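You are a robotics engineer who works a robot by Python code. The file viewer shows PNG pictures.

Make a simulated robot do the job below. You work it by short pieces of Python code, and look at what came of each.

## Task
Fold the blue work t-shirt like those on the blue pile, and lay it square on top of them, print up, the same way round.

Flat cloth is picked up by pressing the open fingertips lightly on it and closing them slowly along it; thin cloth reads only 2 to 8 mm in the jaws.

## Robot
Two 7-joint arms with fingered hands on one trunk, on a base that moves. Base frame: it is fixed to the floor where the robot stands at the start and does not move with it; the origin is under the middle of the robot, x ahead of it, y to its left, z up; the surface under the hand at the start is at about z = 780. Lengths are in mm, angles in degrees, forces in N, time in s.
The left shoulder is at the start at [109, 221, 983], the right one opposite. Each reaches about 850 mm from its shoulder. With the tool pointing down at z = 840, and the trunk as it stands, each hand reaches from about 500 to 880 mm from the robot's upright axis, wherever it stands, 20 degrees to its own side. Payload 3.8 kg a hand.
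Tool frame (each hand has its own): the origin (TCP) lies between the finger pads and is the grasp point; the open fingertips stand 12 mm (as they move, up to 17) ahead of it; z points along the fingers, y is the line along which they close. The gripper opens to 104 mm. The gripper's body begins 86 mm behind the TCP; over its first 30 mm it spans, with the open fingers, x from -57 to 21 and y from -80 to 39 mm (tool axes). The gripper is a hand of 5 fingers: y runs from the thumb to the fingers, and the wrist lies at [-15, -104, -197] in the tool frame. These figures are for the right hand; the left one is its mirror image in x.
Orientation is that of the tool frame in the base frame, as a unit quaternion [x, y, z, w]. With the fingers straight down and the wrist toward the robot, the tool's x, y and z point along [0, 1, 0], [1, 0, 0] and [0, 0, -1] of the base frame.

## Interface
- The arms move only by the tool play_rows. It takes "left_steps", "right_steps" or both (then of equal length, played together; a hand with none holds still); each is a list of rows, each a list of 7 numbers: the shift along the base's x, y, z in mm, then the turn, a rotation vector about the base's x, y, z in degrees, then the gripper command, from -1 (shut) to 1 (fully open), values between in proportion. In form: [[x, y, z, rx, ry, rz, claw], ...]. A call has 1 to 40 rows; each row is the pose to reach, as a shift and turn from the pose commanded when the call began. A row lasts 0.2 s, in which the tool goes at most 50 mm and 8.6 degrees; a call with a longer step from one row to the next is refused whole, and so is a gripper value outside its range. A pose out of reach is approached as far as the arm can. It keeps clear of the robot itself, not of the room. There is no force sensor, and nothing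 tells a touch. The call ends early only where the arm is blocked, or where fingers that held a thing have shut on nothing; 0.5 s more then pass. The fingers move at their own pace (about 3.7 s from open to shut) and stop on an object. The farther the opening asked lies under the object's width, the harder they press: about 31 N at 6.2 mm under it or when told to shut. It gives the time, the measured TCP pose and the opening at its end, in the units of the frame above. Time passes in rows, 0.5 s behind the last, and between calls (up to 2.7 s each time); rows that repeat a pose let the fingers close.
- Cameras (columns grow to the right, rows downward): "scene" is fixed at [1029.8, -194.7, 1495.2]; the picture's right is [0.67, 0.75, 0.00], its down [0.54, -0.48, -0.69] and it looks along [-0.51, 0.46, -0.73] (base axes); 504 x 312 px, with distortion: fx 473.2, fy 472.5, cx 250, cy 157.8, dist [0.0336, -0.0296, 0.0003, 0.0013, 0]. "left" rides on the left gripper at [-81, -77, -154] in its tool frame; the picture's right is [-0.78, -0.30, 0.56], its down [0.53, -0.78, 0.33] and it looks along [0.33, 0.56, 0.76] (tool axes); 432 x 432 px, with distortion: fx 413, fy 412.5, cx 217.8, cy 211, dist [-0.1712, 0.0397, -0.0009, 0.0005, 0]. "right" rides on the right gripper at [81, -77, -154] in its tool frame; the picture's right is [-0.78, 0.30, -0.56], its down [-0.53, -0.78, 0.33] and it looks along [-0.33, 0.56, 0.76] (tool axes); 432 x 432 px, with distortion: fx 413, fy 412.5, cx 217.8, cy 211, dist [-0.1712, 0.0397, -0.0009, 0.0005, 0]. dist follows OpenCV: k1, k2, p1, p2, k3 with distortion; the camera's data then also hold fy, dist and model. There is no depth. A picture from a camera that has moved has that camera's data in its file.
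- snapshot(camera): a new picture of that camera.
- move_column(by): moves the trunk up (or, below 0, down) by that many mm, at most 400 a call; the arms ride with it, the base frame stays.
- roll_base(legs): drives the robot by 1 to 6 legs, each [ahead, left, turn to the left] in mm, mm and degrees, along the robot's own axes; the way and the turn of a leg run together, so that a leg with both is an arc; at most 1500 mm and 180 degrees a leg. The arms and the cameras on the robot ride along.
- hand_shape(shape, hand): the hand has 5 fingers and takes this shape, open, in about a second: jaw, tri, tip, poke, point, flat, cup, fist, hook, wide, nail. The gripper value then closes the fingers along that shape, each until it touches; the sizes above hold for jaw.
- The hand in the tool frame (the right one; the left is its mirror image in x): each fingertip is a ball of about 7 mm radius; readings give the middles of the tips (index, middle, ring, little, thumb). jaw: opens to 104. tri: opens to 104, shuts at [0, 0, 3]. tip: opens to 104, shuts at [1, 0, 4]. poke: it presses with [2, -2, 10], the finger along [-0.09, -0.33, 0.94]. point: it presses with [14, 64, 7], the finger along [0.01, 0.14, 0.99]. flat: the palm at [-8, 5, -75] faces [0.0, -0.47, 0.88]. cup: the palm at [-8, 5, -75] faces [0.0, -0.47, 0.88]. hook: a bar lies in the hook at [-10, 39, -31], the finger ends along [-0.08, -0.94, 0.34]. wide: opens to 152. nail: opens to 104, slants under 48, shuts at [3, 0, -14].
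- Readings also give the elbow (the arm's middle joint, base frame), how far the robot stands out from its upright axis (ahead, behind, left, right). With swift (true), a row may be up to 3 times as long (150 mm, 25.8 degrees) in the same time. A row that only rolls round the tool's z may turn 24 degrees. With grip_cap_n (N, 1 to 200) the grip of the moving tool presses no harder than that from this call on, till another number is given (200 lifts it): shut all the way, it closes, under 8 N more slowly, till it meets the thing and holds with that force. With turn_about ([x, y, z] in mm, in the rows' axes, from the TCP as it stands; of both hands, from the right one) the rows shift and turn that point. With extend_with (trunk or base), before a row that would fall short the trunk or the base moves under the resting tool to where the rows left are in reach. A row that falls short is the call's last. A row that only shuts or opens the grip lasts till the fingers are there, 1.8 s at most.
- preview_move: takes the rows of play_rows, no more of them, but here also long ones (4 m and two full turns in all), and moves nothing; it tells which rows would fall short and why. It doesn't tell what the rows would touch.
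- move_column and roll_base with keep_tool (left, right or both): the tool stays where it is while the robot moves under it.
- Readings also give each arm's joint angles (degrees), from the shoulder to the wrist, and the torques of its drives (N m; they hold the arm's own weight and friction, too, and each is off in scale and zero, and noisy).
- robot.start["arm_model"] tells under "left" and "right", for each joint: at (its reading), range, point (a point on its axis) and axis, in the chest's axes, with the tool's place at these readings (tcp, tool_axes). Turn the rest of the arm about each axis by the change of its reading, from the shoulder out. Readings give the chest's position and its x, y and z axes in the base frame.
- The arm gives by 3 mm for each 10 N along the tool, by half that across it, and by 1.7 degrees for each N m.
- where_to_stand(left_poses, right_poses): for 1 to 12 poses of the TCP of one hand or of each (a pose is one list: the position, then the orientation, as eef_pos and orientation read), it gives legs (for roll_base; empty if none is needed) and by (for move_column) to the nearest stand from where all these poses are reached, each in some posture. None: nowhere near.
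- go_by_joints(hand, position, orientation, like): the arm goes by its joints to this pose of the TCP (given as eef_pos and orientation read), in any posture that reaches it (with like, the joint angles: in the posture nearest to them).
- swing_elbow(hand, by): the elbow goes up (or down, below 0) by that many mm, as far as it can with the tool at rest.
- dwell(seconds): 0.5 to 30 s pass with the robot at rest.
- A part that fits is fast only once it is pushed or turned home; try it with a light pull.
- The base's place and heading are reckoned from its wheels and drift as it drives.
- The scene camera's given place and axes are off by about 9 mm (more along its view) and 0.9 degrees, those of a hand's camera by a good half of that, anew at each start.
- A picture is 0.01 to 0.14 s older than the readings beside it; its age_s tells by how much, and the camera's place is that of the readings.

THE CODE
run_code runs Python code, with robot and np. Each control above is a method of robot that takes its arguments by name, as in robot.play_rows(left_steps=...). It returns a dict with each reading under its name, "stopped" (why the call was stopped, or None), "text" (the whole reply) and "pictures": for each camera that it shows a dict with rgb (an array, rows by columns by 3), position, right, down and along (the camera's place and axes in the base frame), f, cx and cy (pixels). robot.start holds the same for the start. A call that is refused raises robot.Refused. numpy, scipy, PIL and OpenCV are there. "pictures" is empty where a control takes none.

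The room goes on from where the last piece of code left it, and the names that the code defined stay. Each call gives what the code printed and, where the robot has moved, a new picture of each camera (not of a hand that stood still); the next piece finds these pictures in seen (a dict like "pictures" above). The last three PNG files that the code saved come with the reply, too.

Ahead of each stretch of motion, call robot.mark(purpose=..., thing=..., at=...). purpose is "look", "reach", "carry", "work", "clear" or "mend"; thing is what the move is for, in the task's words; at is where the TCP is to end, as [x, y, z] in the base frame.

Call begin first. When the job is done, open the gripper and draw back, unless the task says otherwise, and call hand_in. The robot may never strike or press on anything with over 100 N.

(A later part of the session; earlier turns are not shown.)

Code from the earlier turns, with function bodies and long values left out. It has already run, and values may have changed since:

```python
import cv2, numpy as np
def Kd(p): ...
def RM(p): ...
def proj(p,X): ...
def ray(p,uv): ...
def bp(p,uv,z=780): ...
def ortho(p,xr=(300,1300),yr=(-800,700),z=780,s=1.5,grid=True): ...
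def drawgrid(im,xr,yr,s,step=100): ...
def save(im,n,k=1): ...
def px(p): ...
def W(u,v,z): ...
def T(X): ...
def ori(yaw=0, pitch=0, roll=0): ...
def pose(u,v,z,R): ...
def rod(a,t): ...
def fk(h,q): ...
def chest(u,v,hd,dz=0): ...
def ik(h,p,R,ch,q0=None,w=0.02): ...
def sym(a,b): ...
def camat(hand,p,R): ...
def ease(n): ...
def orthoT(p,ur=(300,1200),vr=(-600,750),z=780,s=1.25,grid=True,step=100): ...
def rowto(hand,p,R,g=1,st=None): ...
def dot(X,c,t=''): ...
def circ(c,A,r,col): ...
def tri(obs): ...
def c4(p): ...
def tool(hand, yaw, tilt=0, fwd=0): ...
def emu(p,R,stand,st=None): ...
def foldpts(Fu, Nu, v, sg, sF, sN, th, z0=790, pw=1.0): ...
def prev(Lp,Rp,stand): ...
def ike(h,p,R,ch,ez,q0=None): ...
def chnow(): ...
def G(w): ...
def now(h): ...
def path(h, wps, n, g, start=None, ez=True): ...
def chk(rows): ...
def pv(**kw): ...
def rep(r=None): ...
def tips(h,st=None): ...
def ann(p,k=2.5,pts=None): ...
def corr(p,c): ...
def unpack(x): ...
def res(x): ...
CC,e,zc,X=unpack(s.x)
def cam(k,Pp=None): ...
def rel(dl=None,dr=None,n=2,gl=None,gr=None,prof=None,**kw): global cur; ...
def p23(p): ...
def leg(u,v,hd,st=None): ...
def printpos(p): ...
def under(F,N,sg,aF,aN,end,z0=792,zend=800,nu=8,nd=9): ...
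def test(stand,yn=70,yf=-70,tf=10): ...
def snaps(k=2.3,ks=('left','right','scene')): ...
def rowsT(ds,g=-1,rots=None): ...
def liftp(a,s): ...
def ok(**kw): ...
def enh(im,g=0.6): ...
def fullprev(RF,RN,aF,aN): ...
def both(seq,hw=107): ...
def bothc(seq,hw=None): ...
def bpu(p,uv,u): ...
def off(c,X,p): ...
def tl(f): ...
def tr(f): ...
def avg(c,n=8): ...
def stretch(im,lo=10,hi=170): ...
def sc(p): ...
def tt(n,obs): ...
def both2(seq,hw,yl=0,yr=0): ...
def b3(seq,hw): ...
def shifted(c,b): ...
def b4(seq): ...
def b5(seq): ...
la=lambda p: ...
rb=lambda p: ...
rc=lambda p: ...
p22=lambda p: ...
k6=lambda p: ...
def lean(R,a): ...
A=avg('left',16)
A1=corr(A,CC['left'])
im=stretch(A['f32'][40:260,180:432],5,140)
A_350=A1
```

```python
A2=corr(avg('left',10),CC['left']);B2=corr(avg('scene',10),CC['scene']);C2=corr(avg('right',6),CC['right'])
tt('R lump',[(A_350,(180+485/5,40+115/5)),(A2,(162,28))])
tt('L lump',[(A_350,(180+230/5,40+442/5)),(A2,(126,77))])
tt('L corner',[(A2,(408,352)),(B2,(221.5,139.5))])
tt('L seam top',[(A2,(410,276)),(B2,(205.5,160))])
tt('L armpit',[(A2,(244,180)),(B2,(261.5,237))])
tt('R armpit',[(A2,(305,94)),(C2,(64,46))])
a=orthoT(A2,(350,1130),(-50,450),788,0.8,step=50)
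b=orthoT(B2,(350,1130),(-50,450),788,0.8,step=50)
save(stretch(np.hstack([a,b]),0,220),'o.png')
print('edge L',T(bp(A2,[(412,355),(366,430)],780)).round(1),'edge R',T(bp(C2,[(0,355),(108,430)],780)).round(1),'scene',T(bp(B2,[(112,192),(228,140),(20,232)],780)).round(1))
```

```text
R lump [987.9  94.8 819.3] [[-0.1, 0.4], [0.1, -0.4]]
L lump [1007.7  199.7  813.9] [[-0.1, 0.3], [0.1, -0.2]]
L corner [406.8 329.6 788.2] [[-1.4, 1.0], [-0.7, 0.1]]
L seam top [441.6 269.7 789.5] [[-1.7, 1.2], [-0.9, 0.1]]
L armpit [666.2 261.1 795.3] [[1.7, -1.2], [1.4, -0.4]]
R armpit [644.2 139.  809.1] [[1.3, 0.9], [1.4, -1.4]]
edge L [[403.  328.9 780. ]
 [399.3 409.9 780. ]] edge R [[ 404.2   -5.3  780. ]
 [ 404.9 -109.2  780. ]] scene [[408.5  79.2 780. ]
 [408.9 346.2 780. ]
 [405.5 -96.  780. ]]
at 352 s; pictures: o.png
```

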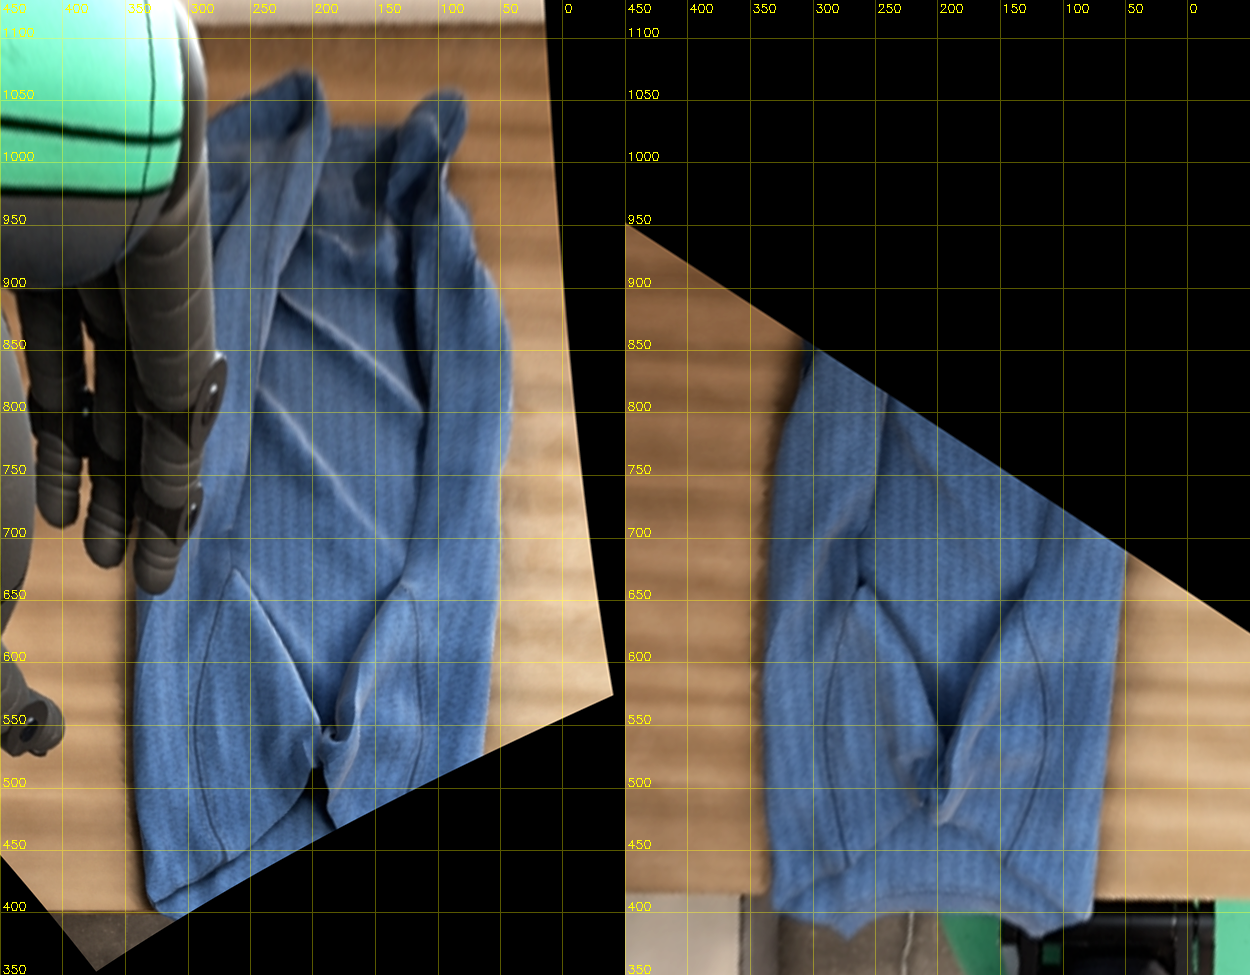

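```python
robot.mark(purpose="reach",thing="shoulders of the blue work t-shirt",at=list(map(float,W(430,306,793))))
L=path('left',[(W(430,306,835),tl(0))],7,G(38));R=path('right',[(W(436,60,900),tr(0)),(W(428,101,835),tr(0))],7,G(38))
if ok(left_steps=L,right_steps=R):
    cur=robot.play_rows(left_steps=L,right_steps=R);rep()
S=snaps(2.0,('left','right'))
a=orthoT(cam('left',S),(350,600),(200,400),786,0.4,step=25)
b=orthoT(cam('right',S),(350,600),(0,200),786,0.4,step=25)
save(stretch(np.hstack([a,b]),0,220),'o.png')
print(T(tips('left')).round(1),T(tips('right')).round(1))
```

```text
every row is in reach [(37.0, 3.1), (36.0, 1.3)]
t 353.5 stopped None base [-80.8, 122.2, -9.2] chest [-10.0, 108.9, 994.3] out [600.0, 380.0, 560.0, 430.0]
left [428.2 306.  835.9] w 36.7 y [ 0.97 -0.23 -0.  ] z [-0.018 -0.066 -0.998] elbow [128. 588. 918.] q [73.2, 66.9, -39.3, 127.5, 67.1, -79.7, 40.2] 
   tq [10.31, 4.45, 6.32, -0.37, -0.59, 0.64, 0.24] tips [[-6.2, 26.1, 4.0], [10.9, 26.0, 3.4], [28.2, 26.6, 0.0], [43.2, 28.8, -12.0], [0.2, -27.5, 2.5]]
right [426.8 101.2 836.4] w 37.4 y [0.98 0.22 0.  ] z [-0.012  0.068 -0.998] elbow [ 249. -268. 1055.] q [129.1, 37.2, -99.1, 119.7, -111.4, 69.6, -102.6] 
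   tq [13.02, 0.25, 8.07, -1.64, -0.73, -0.51, 0.05] tips [[5.8, 25.8, 4.9], [-10.8, 25.8, 3.9], [-28.1, 27.2, 0.1], [-42.2, 28.7, -11.5], [0.0, -27.1, 1.9]]
[[452.1 293.8 832.3]
 [455.9 310.5 831.7]
 [460.4 327.4 833.9]
 [466.2 342.3 844.9]
 [401.4 312.3 833.5]] [[450.6 112.9 832. ]
 [454.3  96.7 831.9]
 [459.5  79.9 834.5]
 [464.2  65.7 845.1]
 [400.3  95.3 834.4]]
at 353 s; pictures: scene, right, left, left.png, right.png, o.png
```

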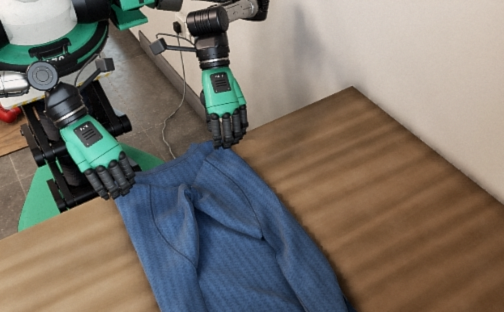

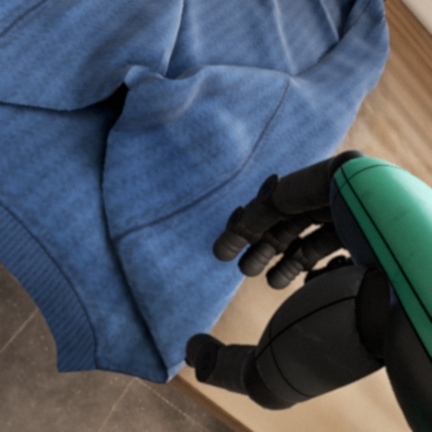

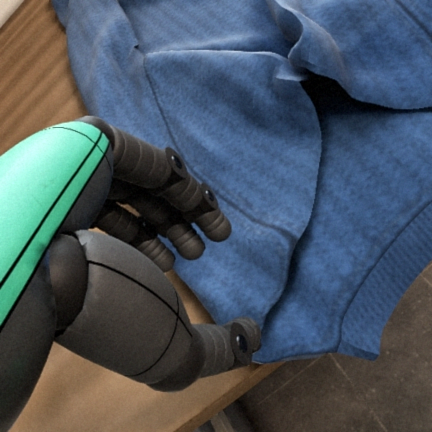

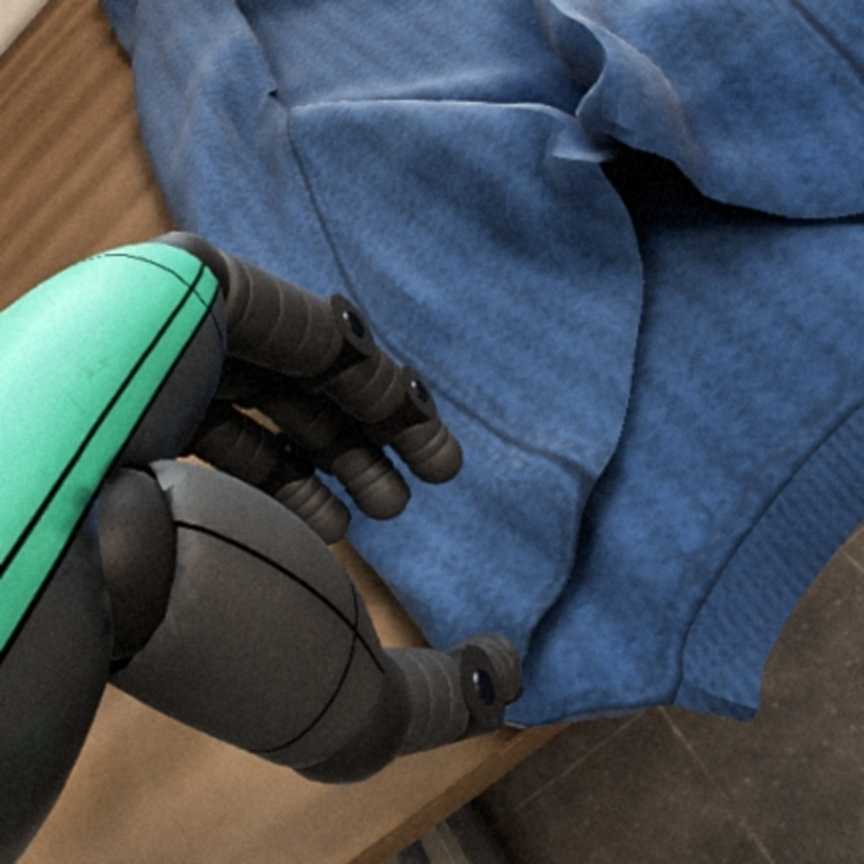

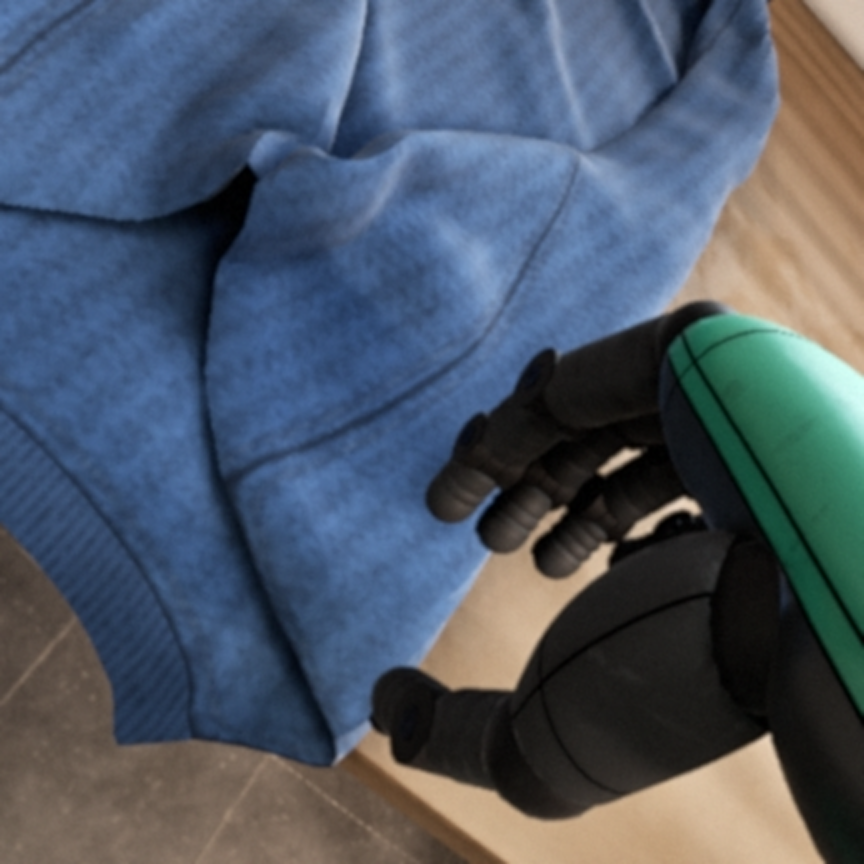

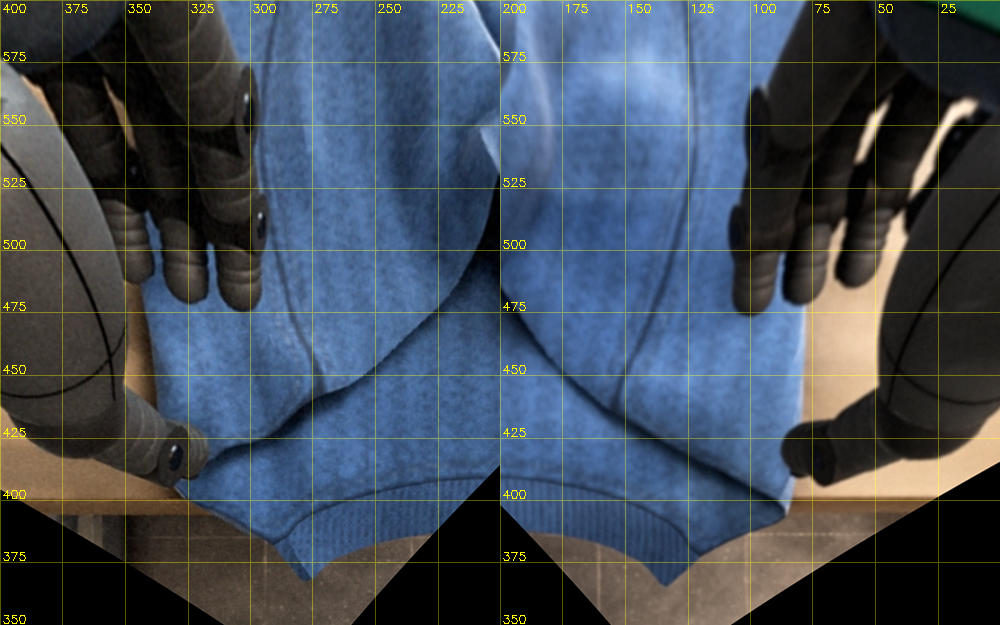

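```python
L=path('left',[(W(432,308,792.6),tl(4))],4,G(38));R=path('right',[(W(431,108,793.4),tr(4))],4,G(38))
if ok(left_steps=L,right_steps=R):
    cur=robot.play_rows(left_steps=L,right_steps=R);rep()
S=snaps(2.0,('left','right'))
print(T(tips('left')).round(1),T(tips('right')).round(1))
```

```text
every row is in reach [(13.0, 1.2), (13.0, 1.1)]
t 354.7 stopped None base [-80.9, 122.2, -9.2] chest [-12.1, 108.8, 995.4] out [600.0, 380.0, 570.0, 430.0]
left [431.1 308.1 794.8] w 36.7 y [ 0.97 -0.22  0.08] z [ 0.058 -0.088 -0.994] elbow [101. 598. 918.] q [64.5, 71.7, -40.8, 130.3, 59.2, -67.6, 42.9] 
   tq [8.37, 5.46, 5.04, -0.61, -0.39, 0.16, 0.07] tips [[-6.2, 26.1, 4.0], [10.9, 26.0, 3.4], [28.2, 26.6, 0.0], [43.2, 28.8, -12.0], [-0.5, -26.9, 2.7]]
right [430.3 108.3 796.8] w 37.8 y [0.97 0.22 0.07] z [ 0.05   0.085 -0.995] elbow [ 256. -263. 1040.] q [125.5, 36.0, -103.8, 121.3, -122.8, 66.1, -95.9] 
   tq [10.69, -0.32, 5.27, -0.68, -0.28, -0.08, -0.07] tips [[5.8, 25.8, 4.9], [-10.8, 25.8, 3.9], [-27.9, 26.0, 0.9], [-42.2, 28.7, -11.5], [0.0, -27.1, 1.9]]
[[455.3 296.1 793.3]
 [459.  312.8 792.6]
 [463.2 329.7 794.8]
 [468.  344.9 805.8]
 [404.9 313.2 790.1]] [[454.3 120.  794.1]
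 [458.  103.8 793.9]
 [461.9  87.  795.7]
 [467.2  72.7 807.2]
 [404.  102.4 793.1]]
at 355 s; pictures: scene, right, left, left.png, right.png
```

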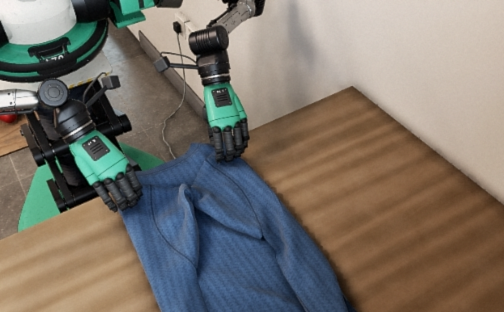

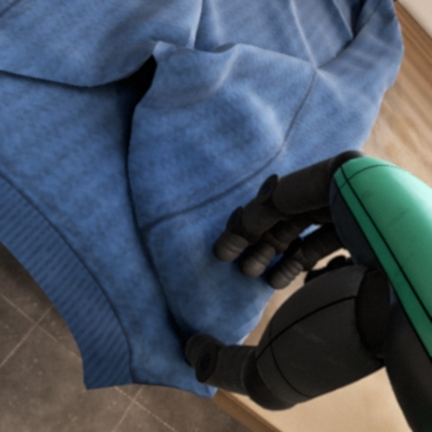

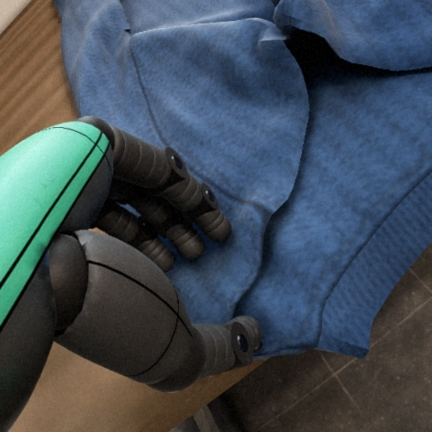

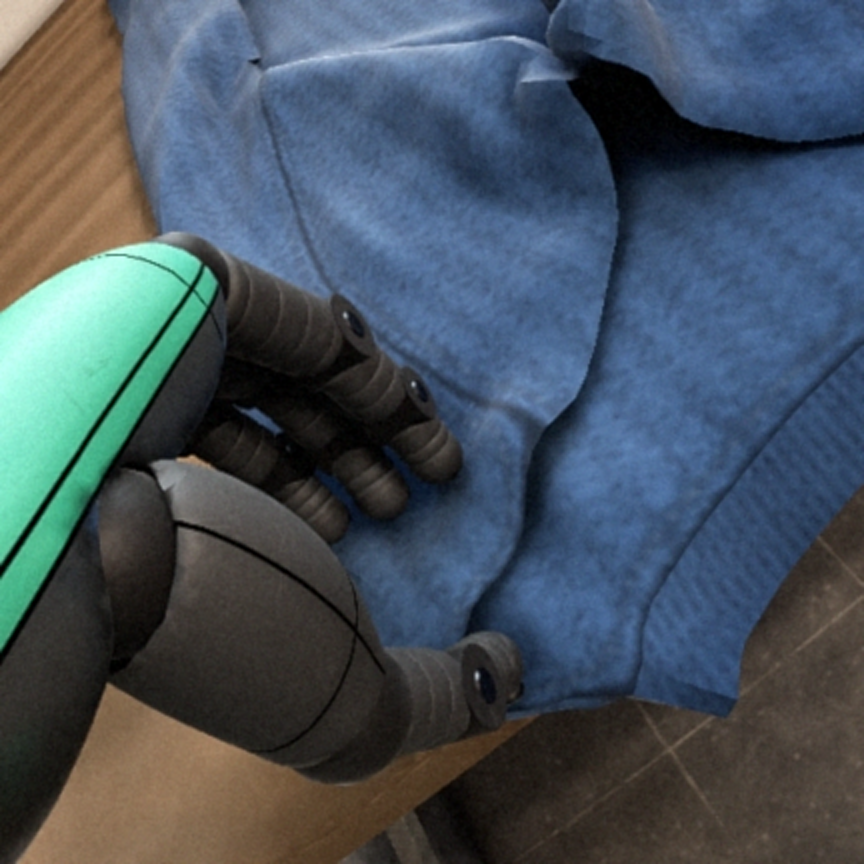

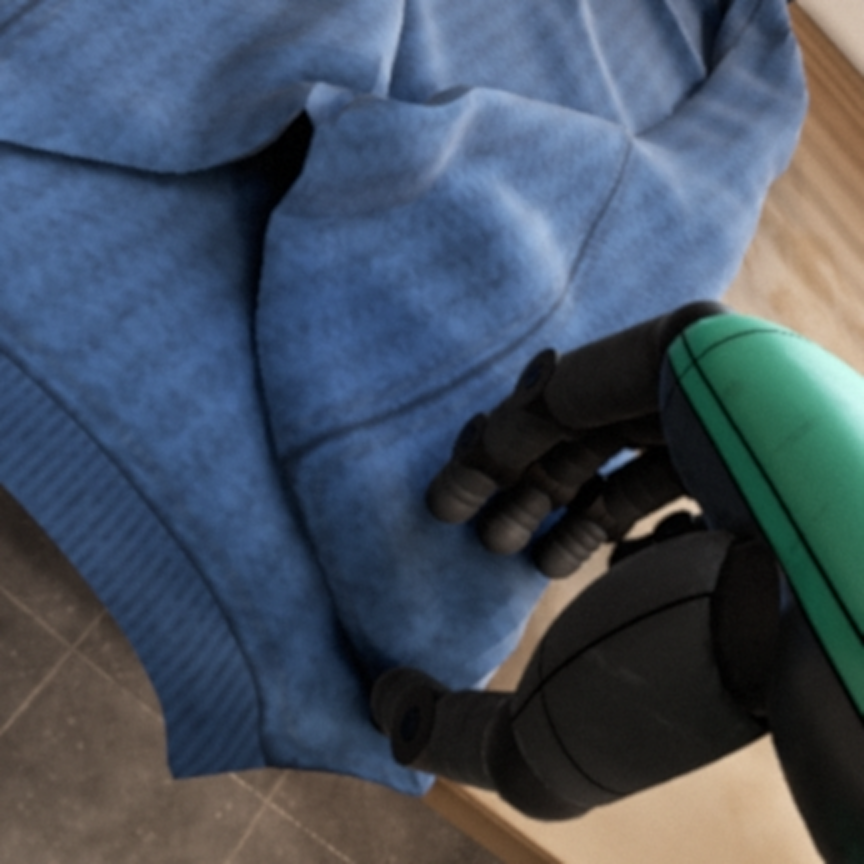

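```python
gg=[G(w) for w in (31,24,17,10,4,0,0)]
rel((7,-1.5,0),(7,1.5,0),gl=gg,gr=gg,prof=[.25,.5,.7,.85,1,1,1])
rep()
S=snaps(2.0,('left','right'))
```

```text
t 357.2 stopped None base [-80.8, 122.3, -9.2] chest [-10.9, 108.9, 995.0] out [590.0, 380.0, 560.0, 430.0]
left [438.6 306.6 794.5] w 6.1 y [ 0.97 -0.22  0.08] z [ 0.058 -0.088 -0.994] elbow [107. 594. 912.] q [65.2, 69.9, -41.1, 128.9, 58.7, -68.5, 42.2] 
   tq [8.45, 5.21, 5.19, -0.26, -0.32, 0.27, 0.18] tips [[-8.1, 15.1, 5.0], [10.7, 9.1, 3.5], [28.3, 7.2, -0.5], [43.0, 7.4, -11.6], [-4.6, 1.5, -2.0]]
right [437.6 110.2 795.6] w 6.5 y [0.97 0.22 0.07] z [ 0.056  0.083 -0.995] elbow [ 257. -261. 1038.] q [125.2, 35.4, -103.8, 120.0, -123.2, 65.7, -96.4] 
   tq [10.89, -0.61, 5.63, -0.47, 0.13, -0.26, 0.04] tips [[7.0, 12.0, 4.1], [-11.0, 10.1, 2.8], [-26.7, 5.6, 0.0], [-43.2, 7.6, -11.7], [2.9, -0.2, -0.9]]
at 358 s; pictures: scene, right, left, left.png, right.png
```

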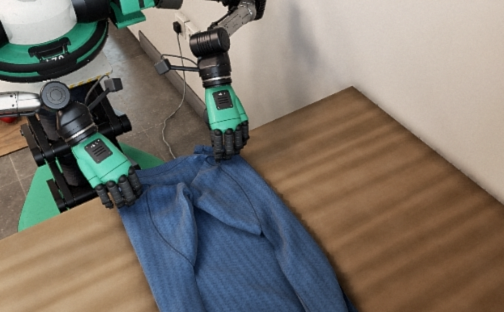

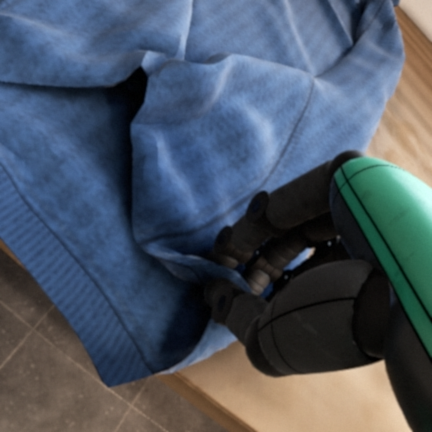

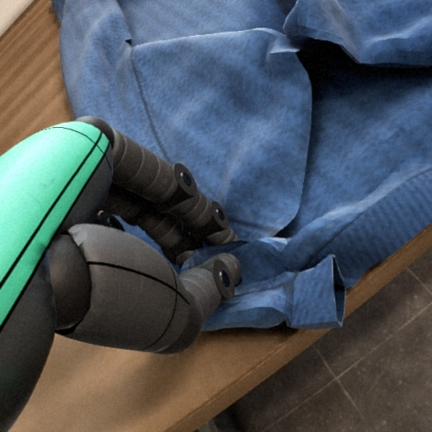

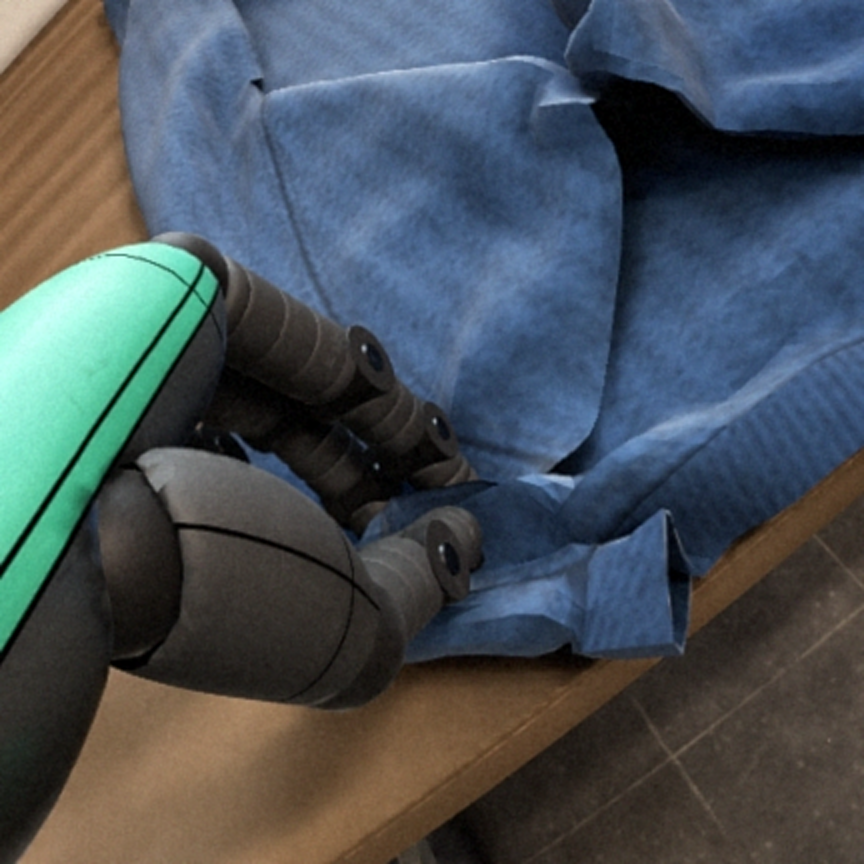

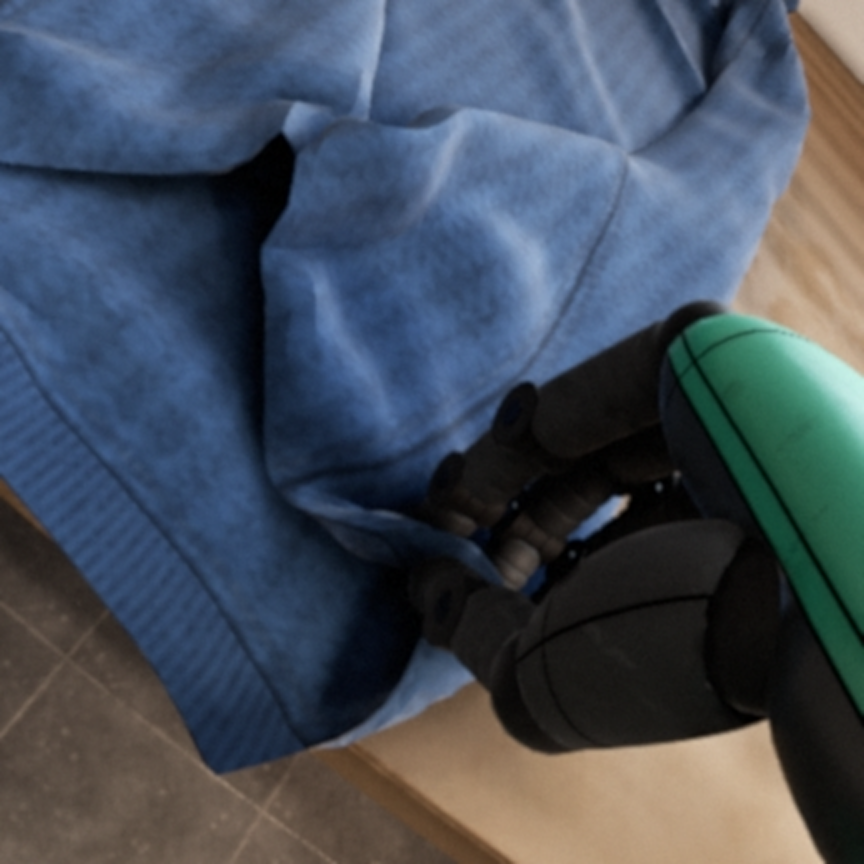

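```python
robot.mark(purpose="work",thing="blue work t-shirt (half fold)",at=list(map(float,W(430,306,1080))))
rel((-2,0,75),(-2,-2,75),n=4,gl=-1,gr=-1)
rep()
S=snaps(2.0)
```

```text
t 359.8 stopped None base [-80.8, 122.2, -9.2] chest [-10.3, 108.7, 995.0] out [590.0, 380.0, 560.0, 430.0]
left [436.6 306.9 867.8] w 1.8 y [ 0.97 -0.22  0.07] z [ 0.054 -0.086 -0.995] elbow [128. 589. 926.] q [75.8, 67.4, -37.8, 127.6, 67.7, -78.9, 40.5] 
   tq [10.51, 4.83, 6.42, -0.72, -0.57, 0.7, 0.21] tips [[-6.6, 14.8, 5.1], [10.9, 6.7, 3.0], [28.5, 4.2, 0.1], [42.5, 6.4, -11.7], [-4.3, 1.7, -1.1]]
right [435.2 107.1 867.4] w 2.9 y [0.97 0.22 0.07] z [ 0.052  0.081 -0.995] elbow [ 246. -267. 1067.] q [131.4, 36.7, -97.4, 119.1, -111.6, 70.1, -102.6] 
   tq [12.71, 0.34, 7.88, -2.38, -0.67, -0.41, 0.0] tips [[7.5, 12.8, 4.7], [-10.4, 8.3, 4.3], [-26.2, 2.7, 0.1], [-42.6, 4.9, -12.2], [4.6, 1.5, -1.4]]
at 360 s; pictures: scene, right, left, left.png, right.png, scene.png
```

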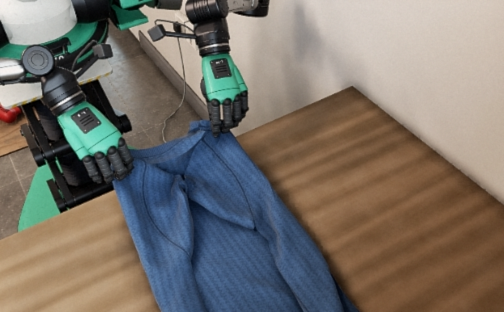

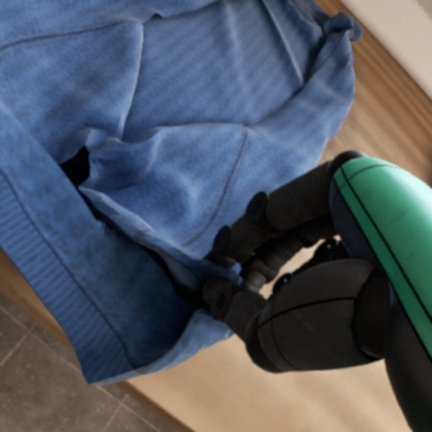

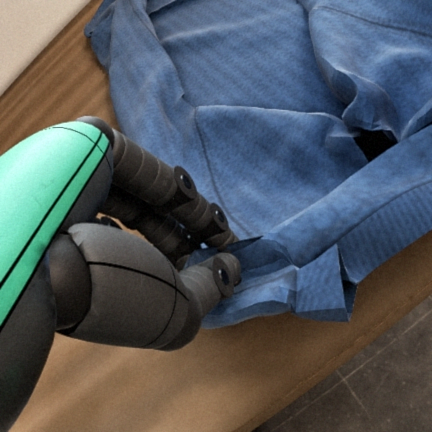

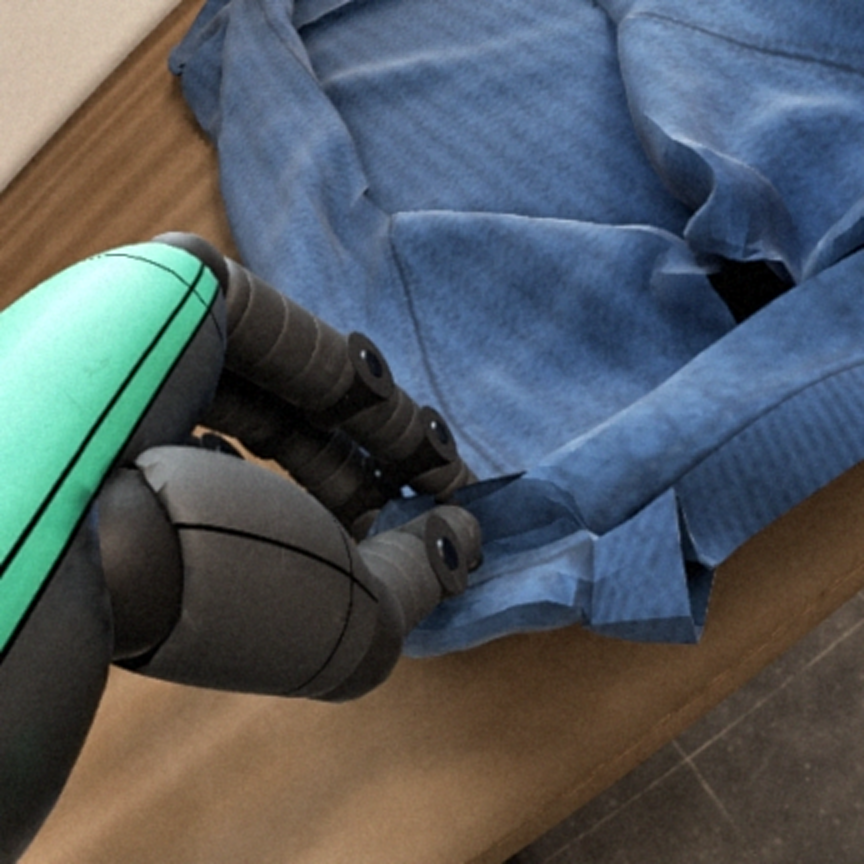

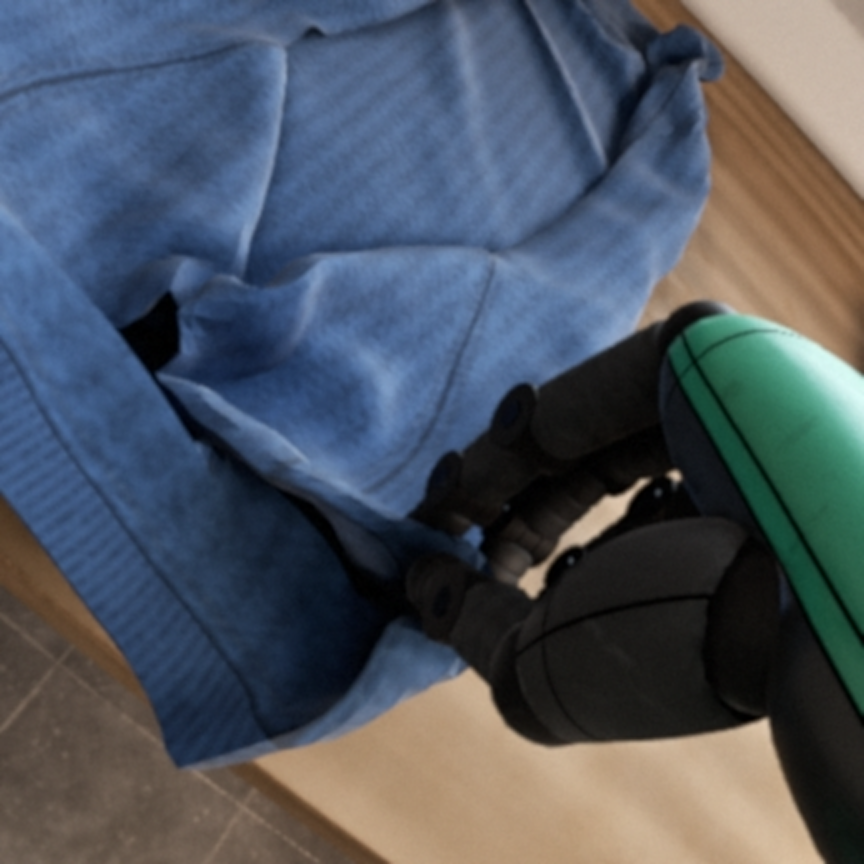

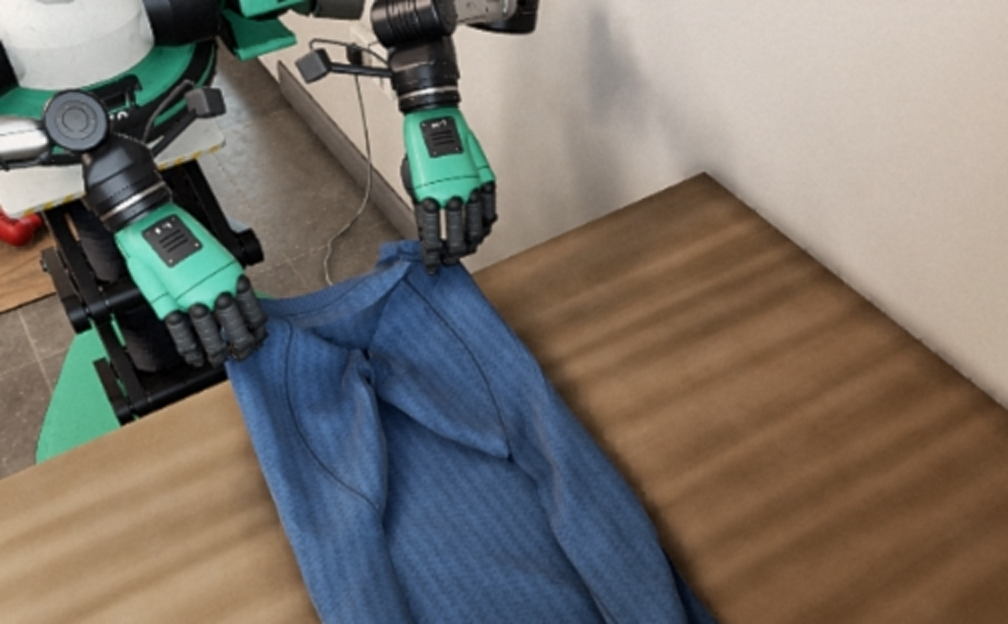

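```python
L=path('left',[(W(428,303,1090),tl(2))],9,-1);R=path('right',[(W(428,97,1090),tr(2))],9,-1)
if ok(left_steps=L,right_steps=R):
    cur=robot.play_rows(left_steps=L,right_steps=R);rep()
S=snaps(2.0)
```

```text
every row is in reach [(31.0, 0.3), (31.0, 0.3)]
t 362.7 stopped None base [-80.8, 122.2, -9.2] chest [-10.0, 108.7, 994.6] out [580.0, 380.0, 510.0, 410.0]
left [ 427.6  303.  1090.3] w 1.8 y [ 0.97 -0.22  0.04] z [ 0.023 -0.077 -0.997] elbow [ 204.  539. 1036.] q [120.6, 50.5, -47.2, 102.0, 84.7, -105.0, 37.1] 
   tq [13.21, -0.67, 5.22, -1.99, -0.49, 0.68, 0.22] tips [[-6.6, 14.8, 5.1], [10.9, 6.7, 3.0], [28.5, 4.2, 0.1], [42.5, 6.4, -11.7], [-4.0, 2.6, -0.3]]
right [ 428.8   97.3 1090.1] w 2.5 y [0.97 0.23 0.04] z [ 0.02   0.08  -0.997] elbow [ 219. -238. 1147.] q [148.3, 30.4, -82.7, 94.7, -84.7, 86.7, -123.3] 
   tq [12.09, 0.63, 6.68, -3.64, -0.69, -0.67, 0.09] tips [[7.5, 12.8, 4.7], [-10.4, 8.3, 4.3], [-26.2, 2.7, 0.1], [-42.6, 4.9, -12.2], [4.6, 1.5, -1.4]]
at 363 s; pictures: scene, right, left, left.png, right.png, scene.png
```

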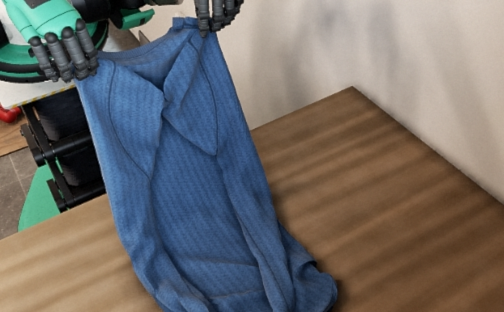

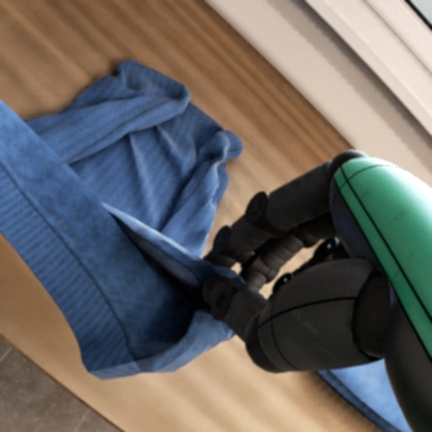

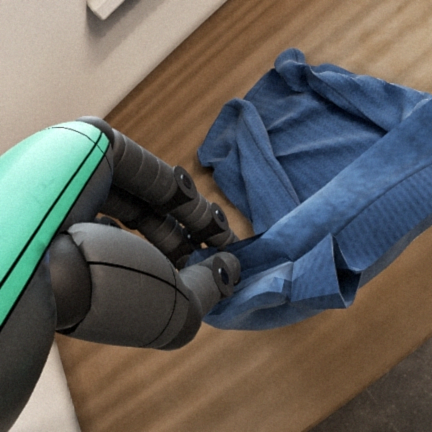

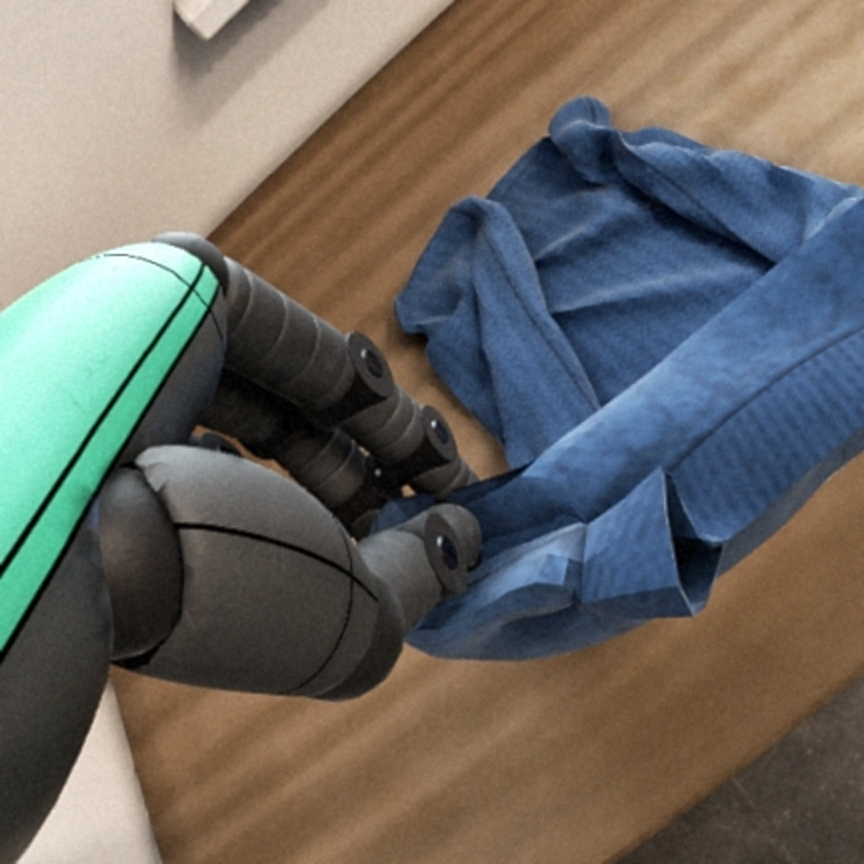

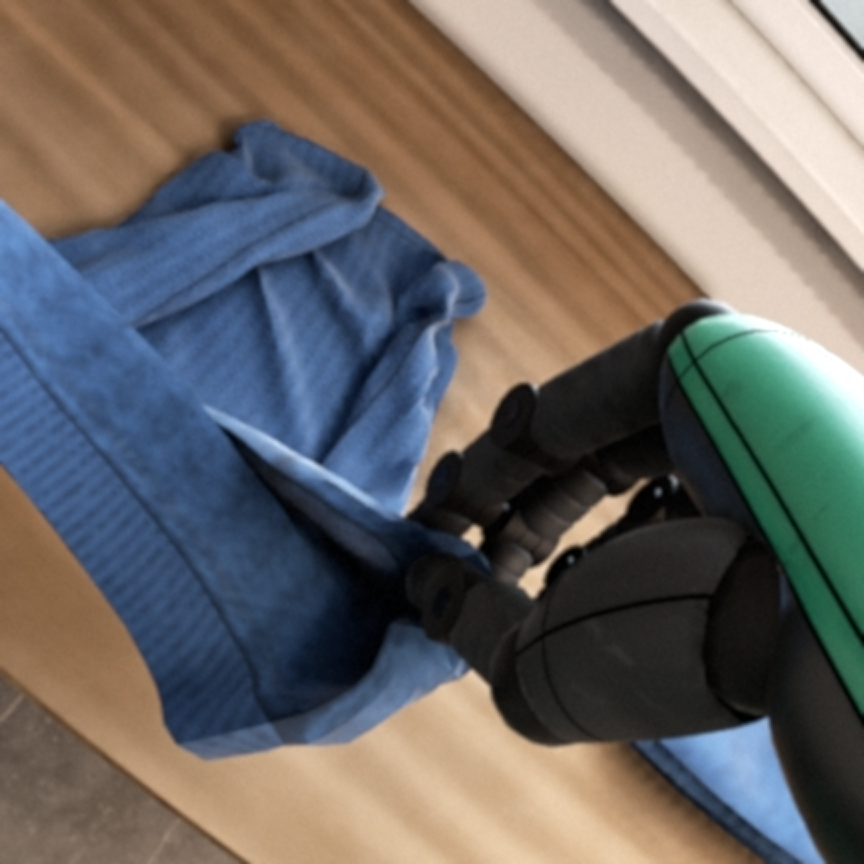

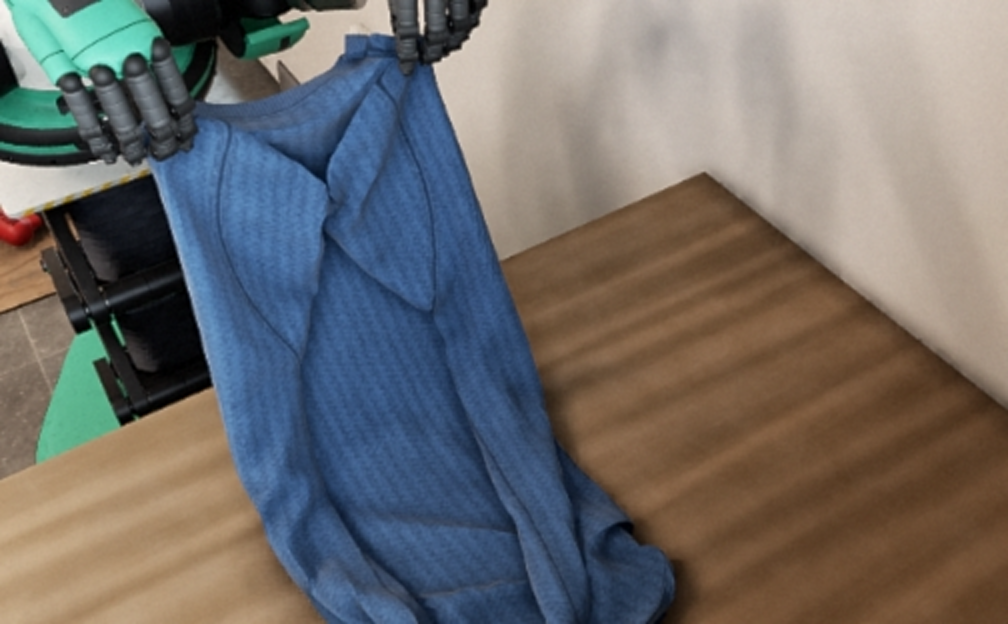

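```python
A3=corr(avg('left',6),CC['left']);B3=corr(avg('scene',6),CC['scene']);C3=corr(avg('right',6),CC['right'])
ims=[orthoT(p,(450,950),(0,400),786,0.8,step=50) for p in (A3,C3,B3)]
save(stretch(np.hstack(ims),0,220),'o.png')
tt('L lump',[(A3,(236,99)),(C3,(189,93))])
tt('R lump',[(A3,(293,48)),(C3,(236,134))])
```

```text
L lump [792.4 214.1 847.5] [[-0.3, -0.3], [-0.3, 0.3]]
R lump [719.3 128.6 912.5] [[-1.3, -1.6], [-1.4, 1.5]]
at 363 s; pictures: o.png
```

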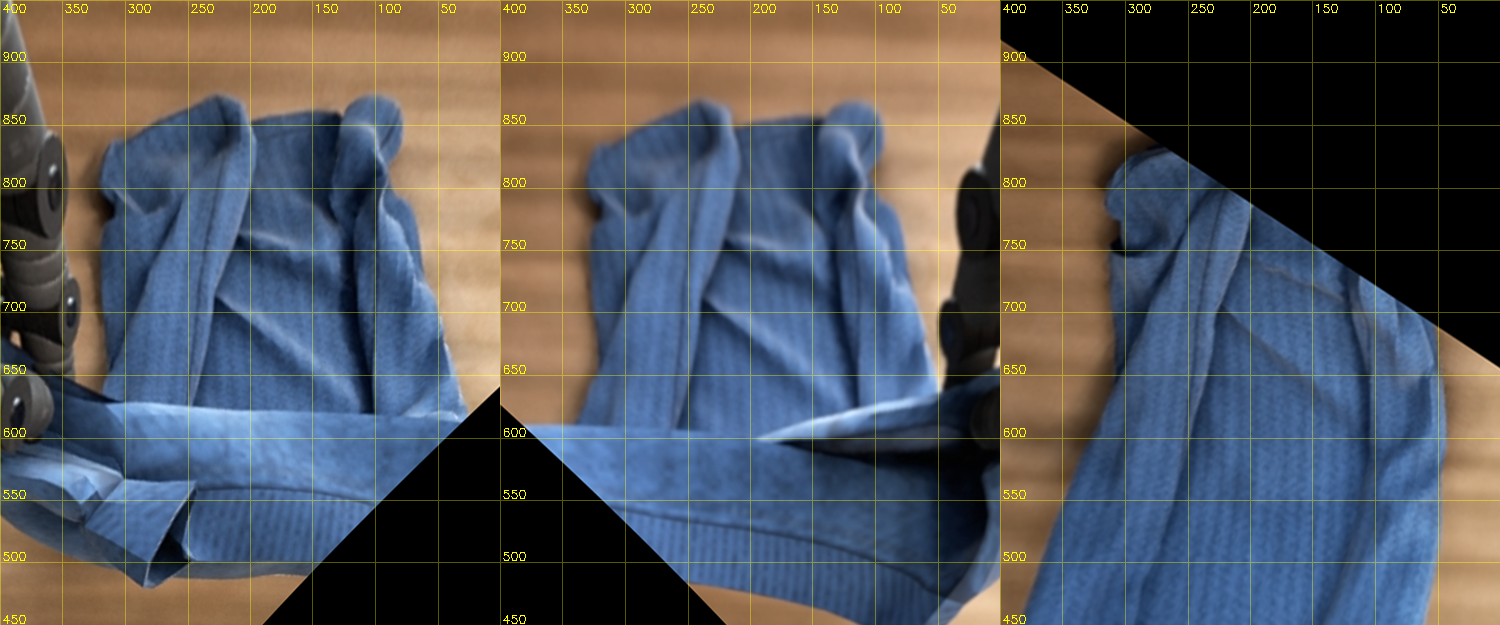

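```python
robot.mark(purpose="work",thing="blue work t-shirt (half fold)",at=list(map(float,W(825,303,830))))
L=path('left',[(W(462,302,1068),tl(0))],3,-1);R=path('right',[(W(460,96,1068),tr(0))],3,-1)
if ok(left_steps=L,right_steps=R):
    cur=robot.play_rows(left_steps=L,right_steps=R)
    cur=robot.roll_base(legs=[leg(62,102,0)]);rep()
S=snaps(2.0)
```

```text
every row is in reach [(17.0, 0.9), (16.0, 0.9)]
t 366.4 stopped None base [71.4, 92.1, -9.2] chest [146.3, 77.1, 994.5] out [620.0, 380.0, 500.0, 400.0]
left [ 621.3  295.9 1067.8] w 1.8 y [ 0.97 -0.22 -0.  ] z [-0.018 -0.066 -0.998] elbow [ 377.  522. 1029.] q [118.6, 47.7, -49.7, 96.7, 81.6, -103.2, 33.6] 
   tq [14.52, -0.33, 5.68, -1.8, -0.46, 0.69, 0.2] tips [[-5.0, 15.2, 4.7], [10.9, 6.7, 3.0], [28.5, 4.2, 0.1], [42.5, 6.4, -11.7], [-4.2, 2.8, -0.7]]
right [ 619.    89.5 1067.3] w 2.5 y [ 0.97  0.23 -0.  ] z [-0.016  0.066 -0.998] elbow [ 391. -235. 1136.] q [145.0, 28.5, -84.5, 90.1, -86.1, 85.2, -126.8] 
   tq [13.89, 0.68, 7.48, -3.61, -0.56, -0.61, -0.02] tips [[7.5, 12.8, 4.7], [-10.4, 8.3, 4.3], [-26.2, 2.7, 0.1], [-42.6, 4.9, -12.2], [4.6, 1.5, -1.4]]
at 368 s; pictures: scene, right, left, left.png, right.png, scene.png
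```

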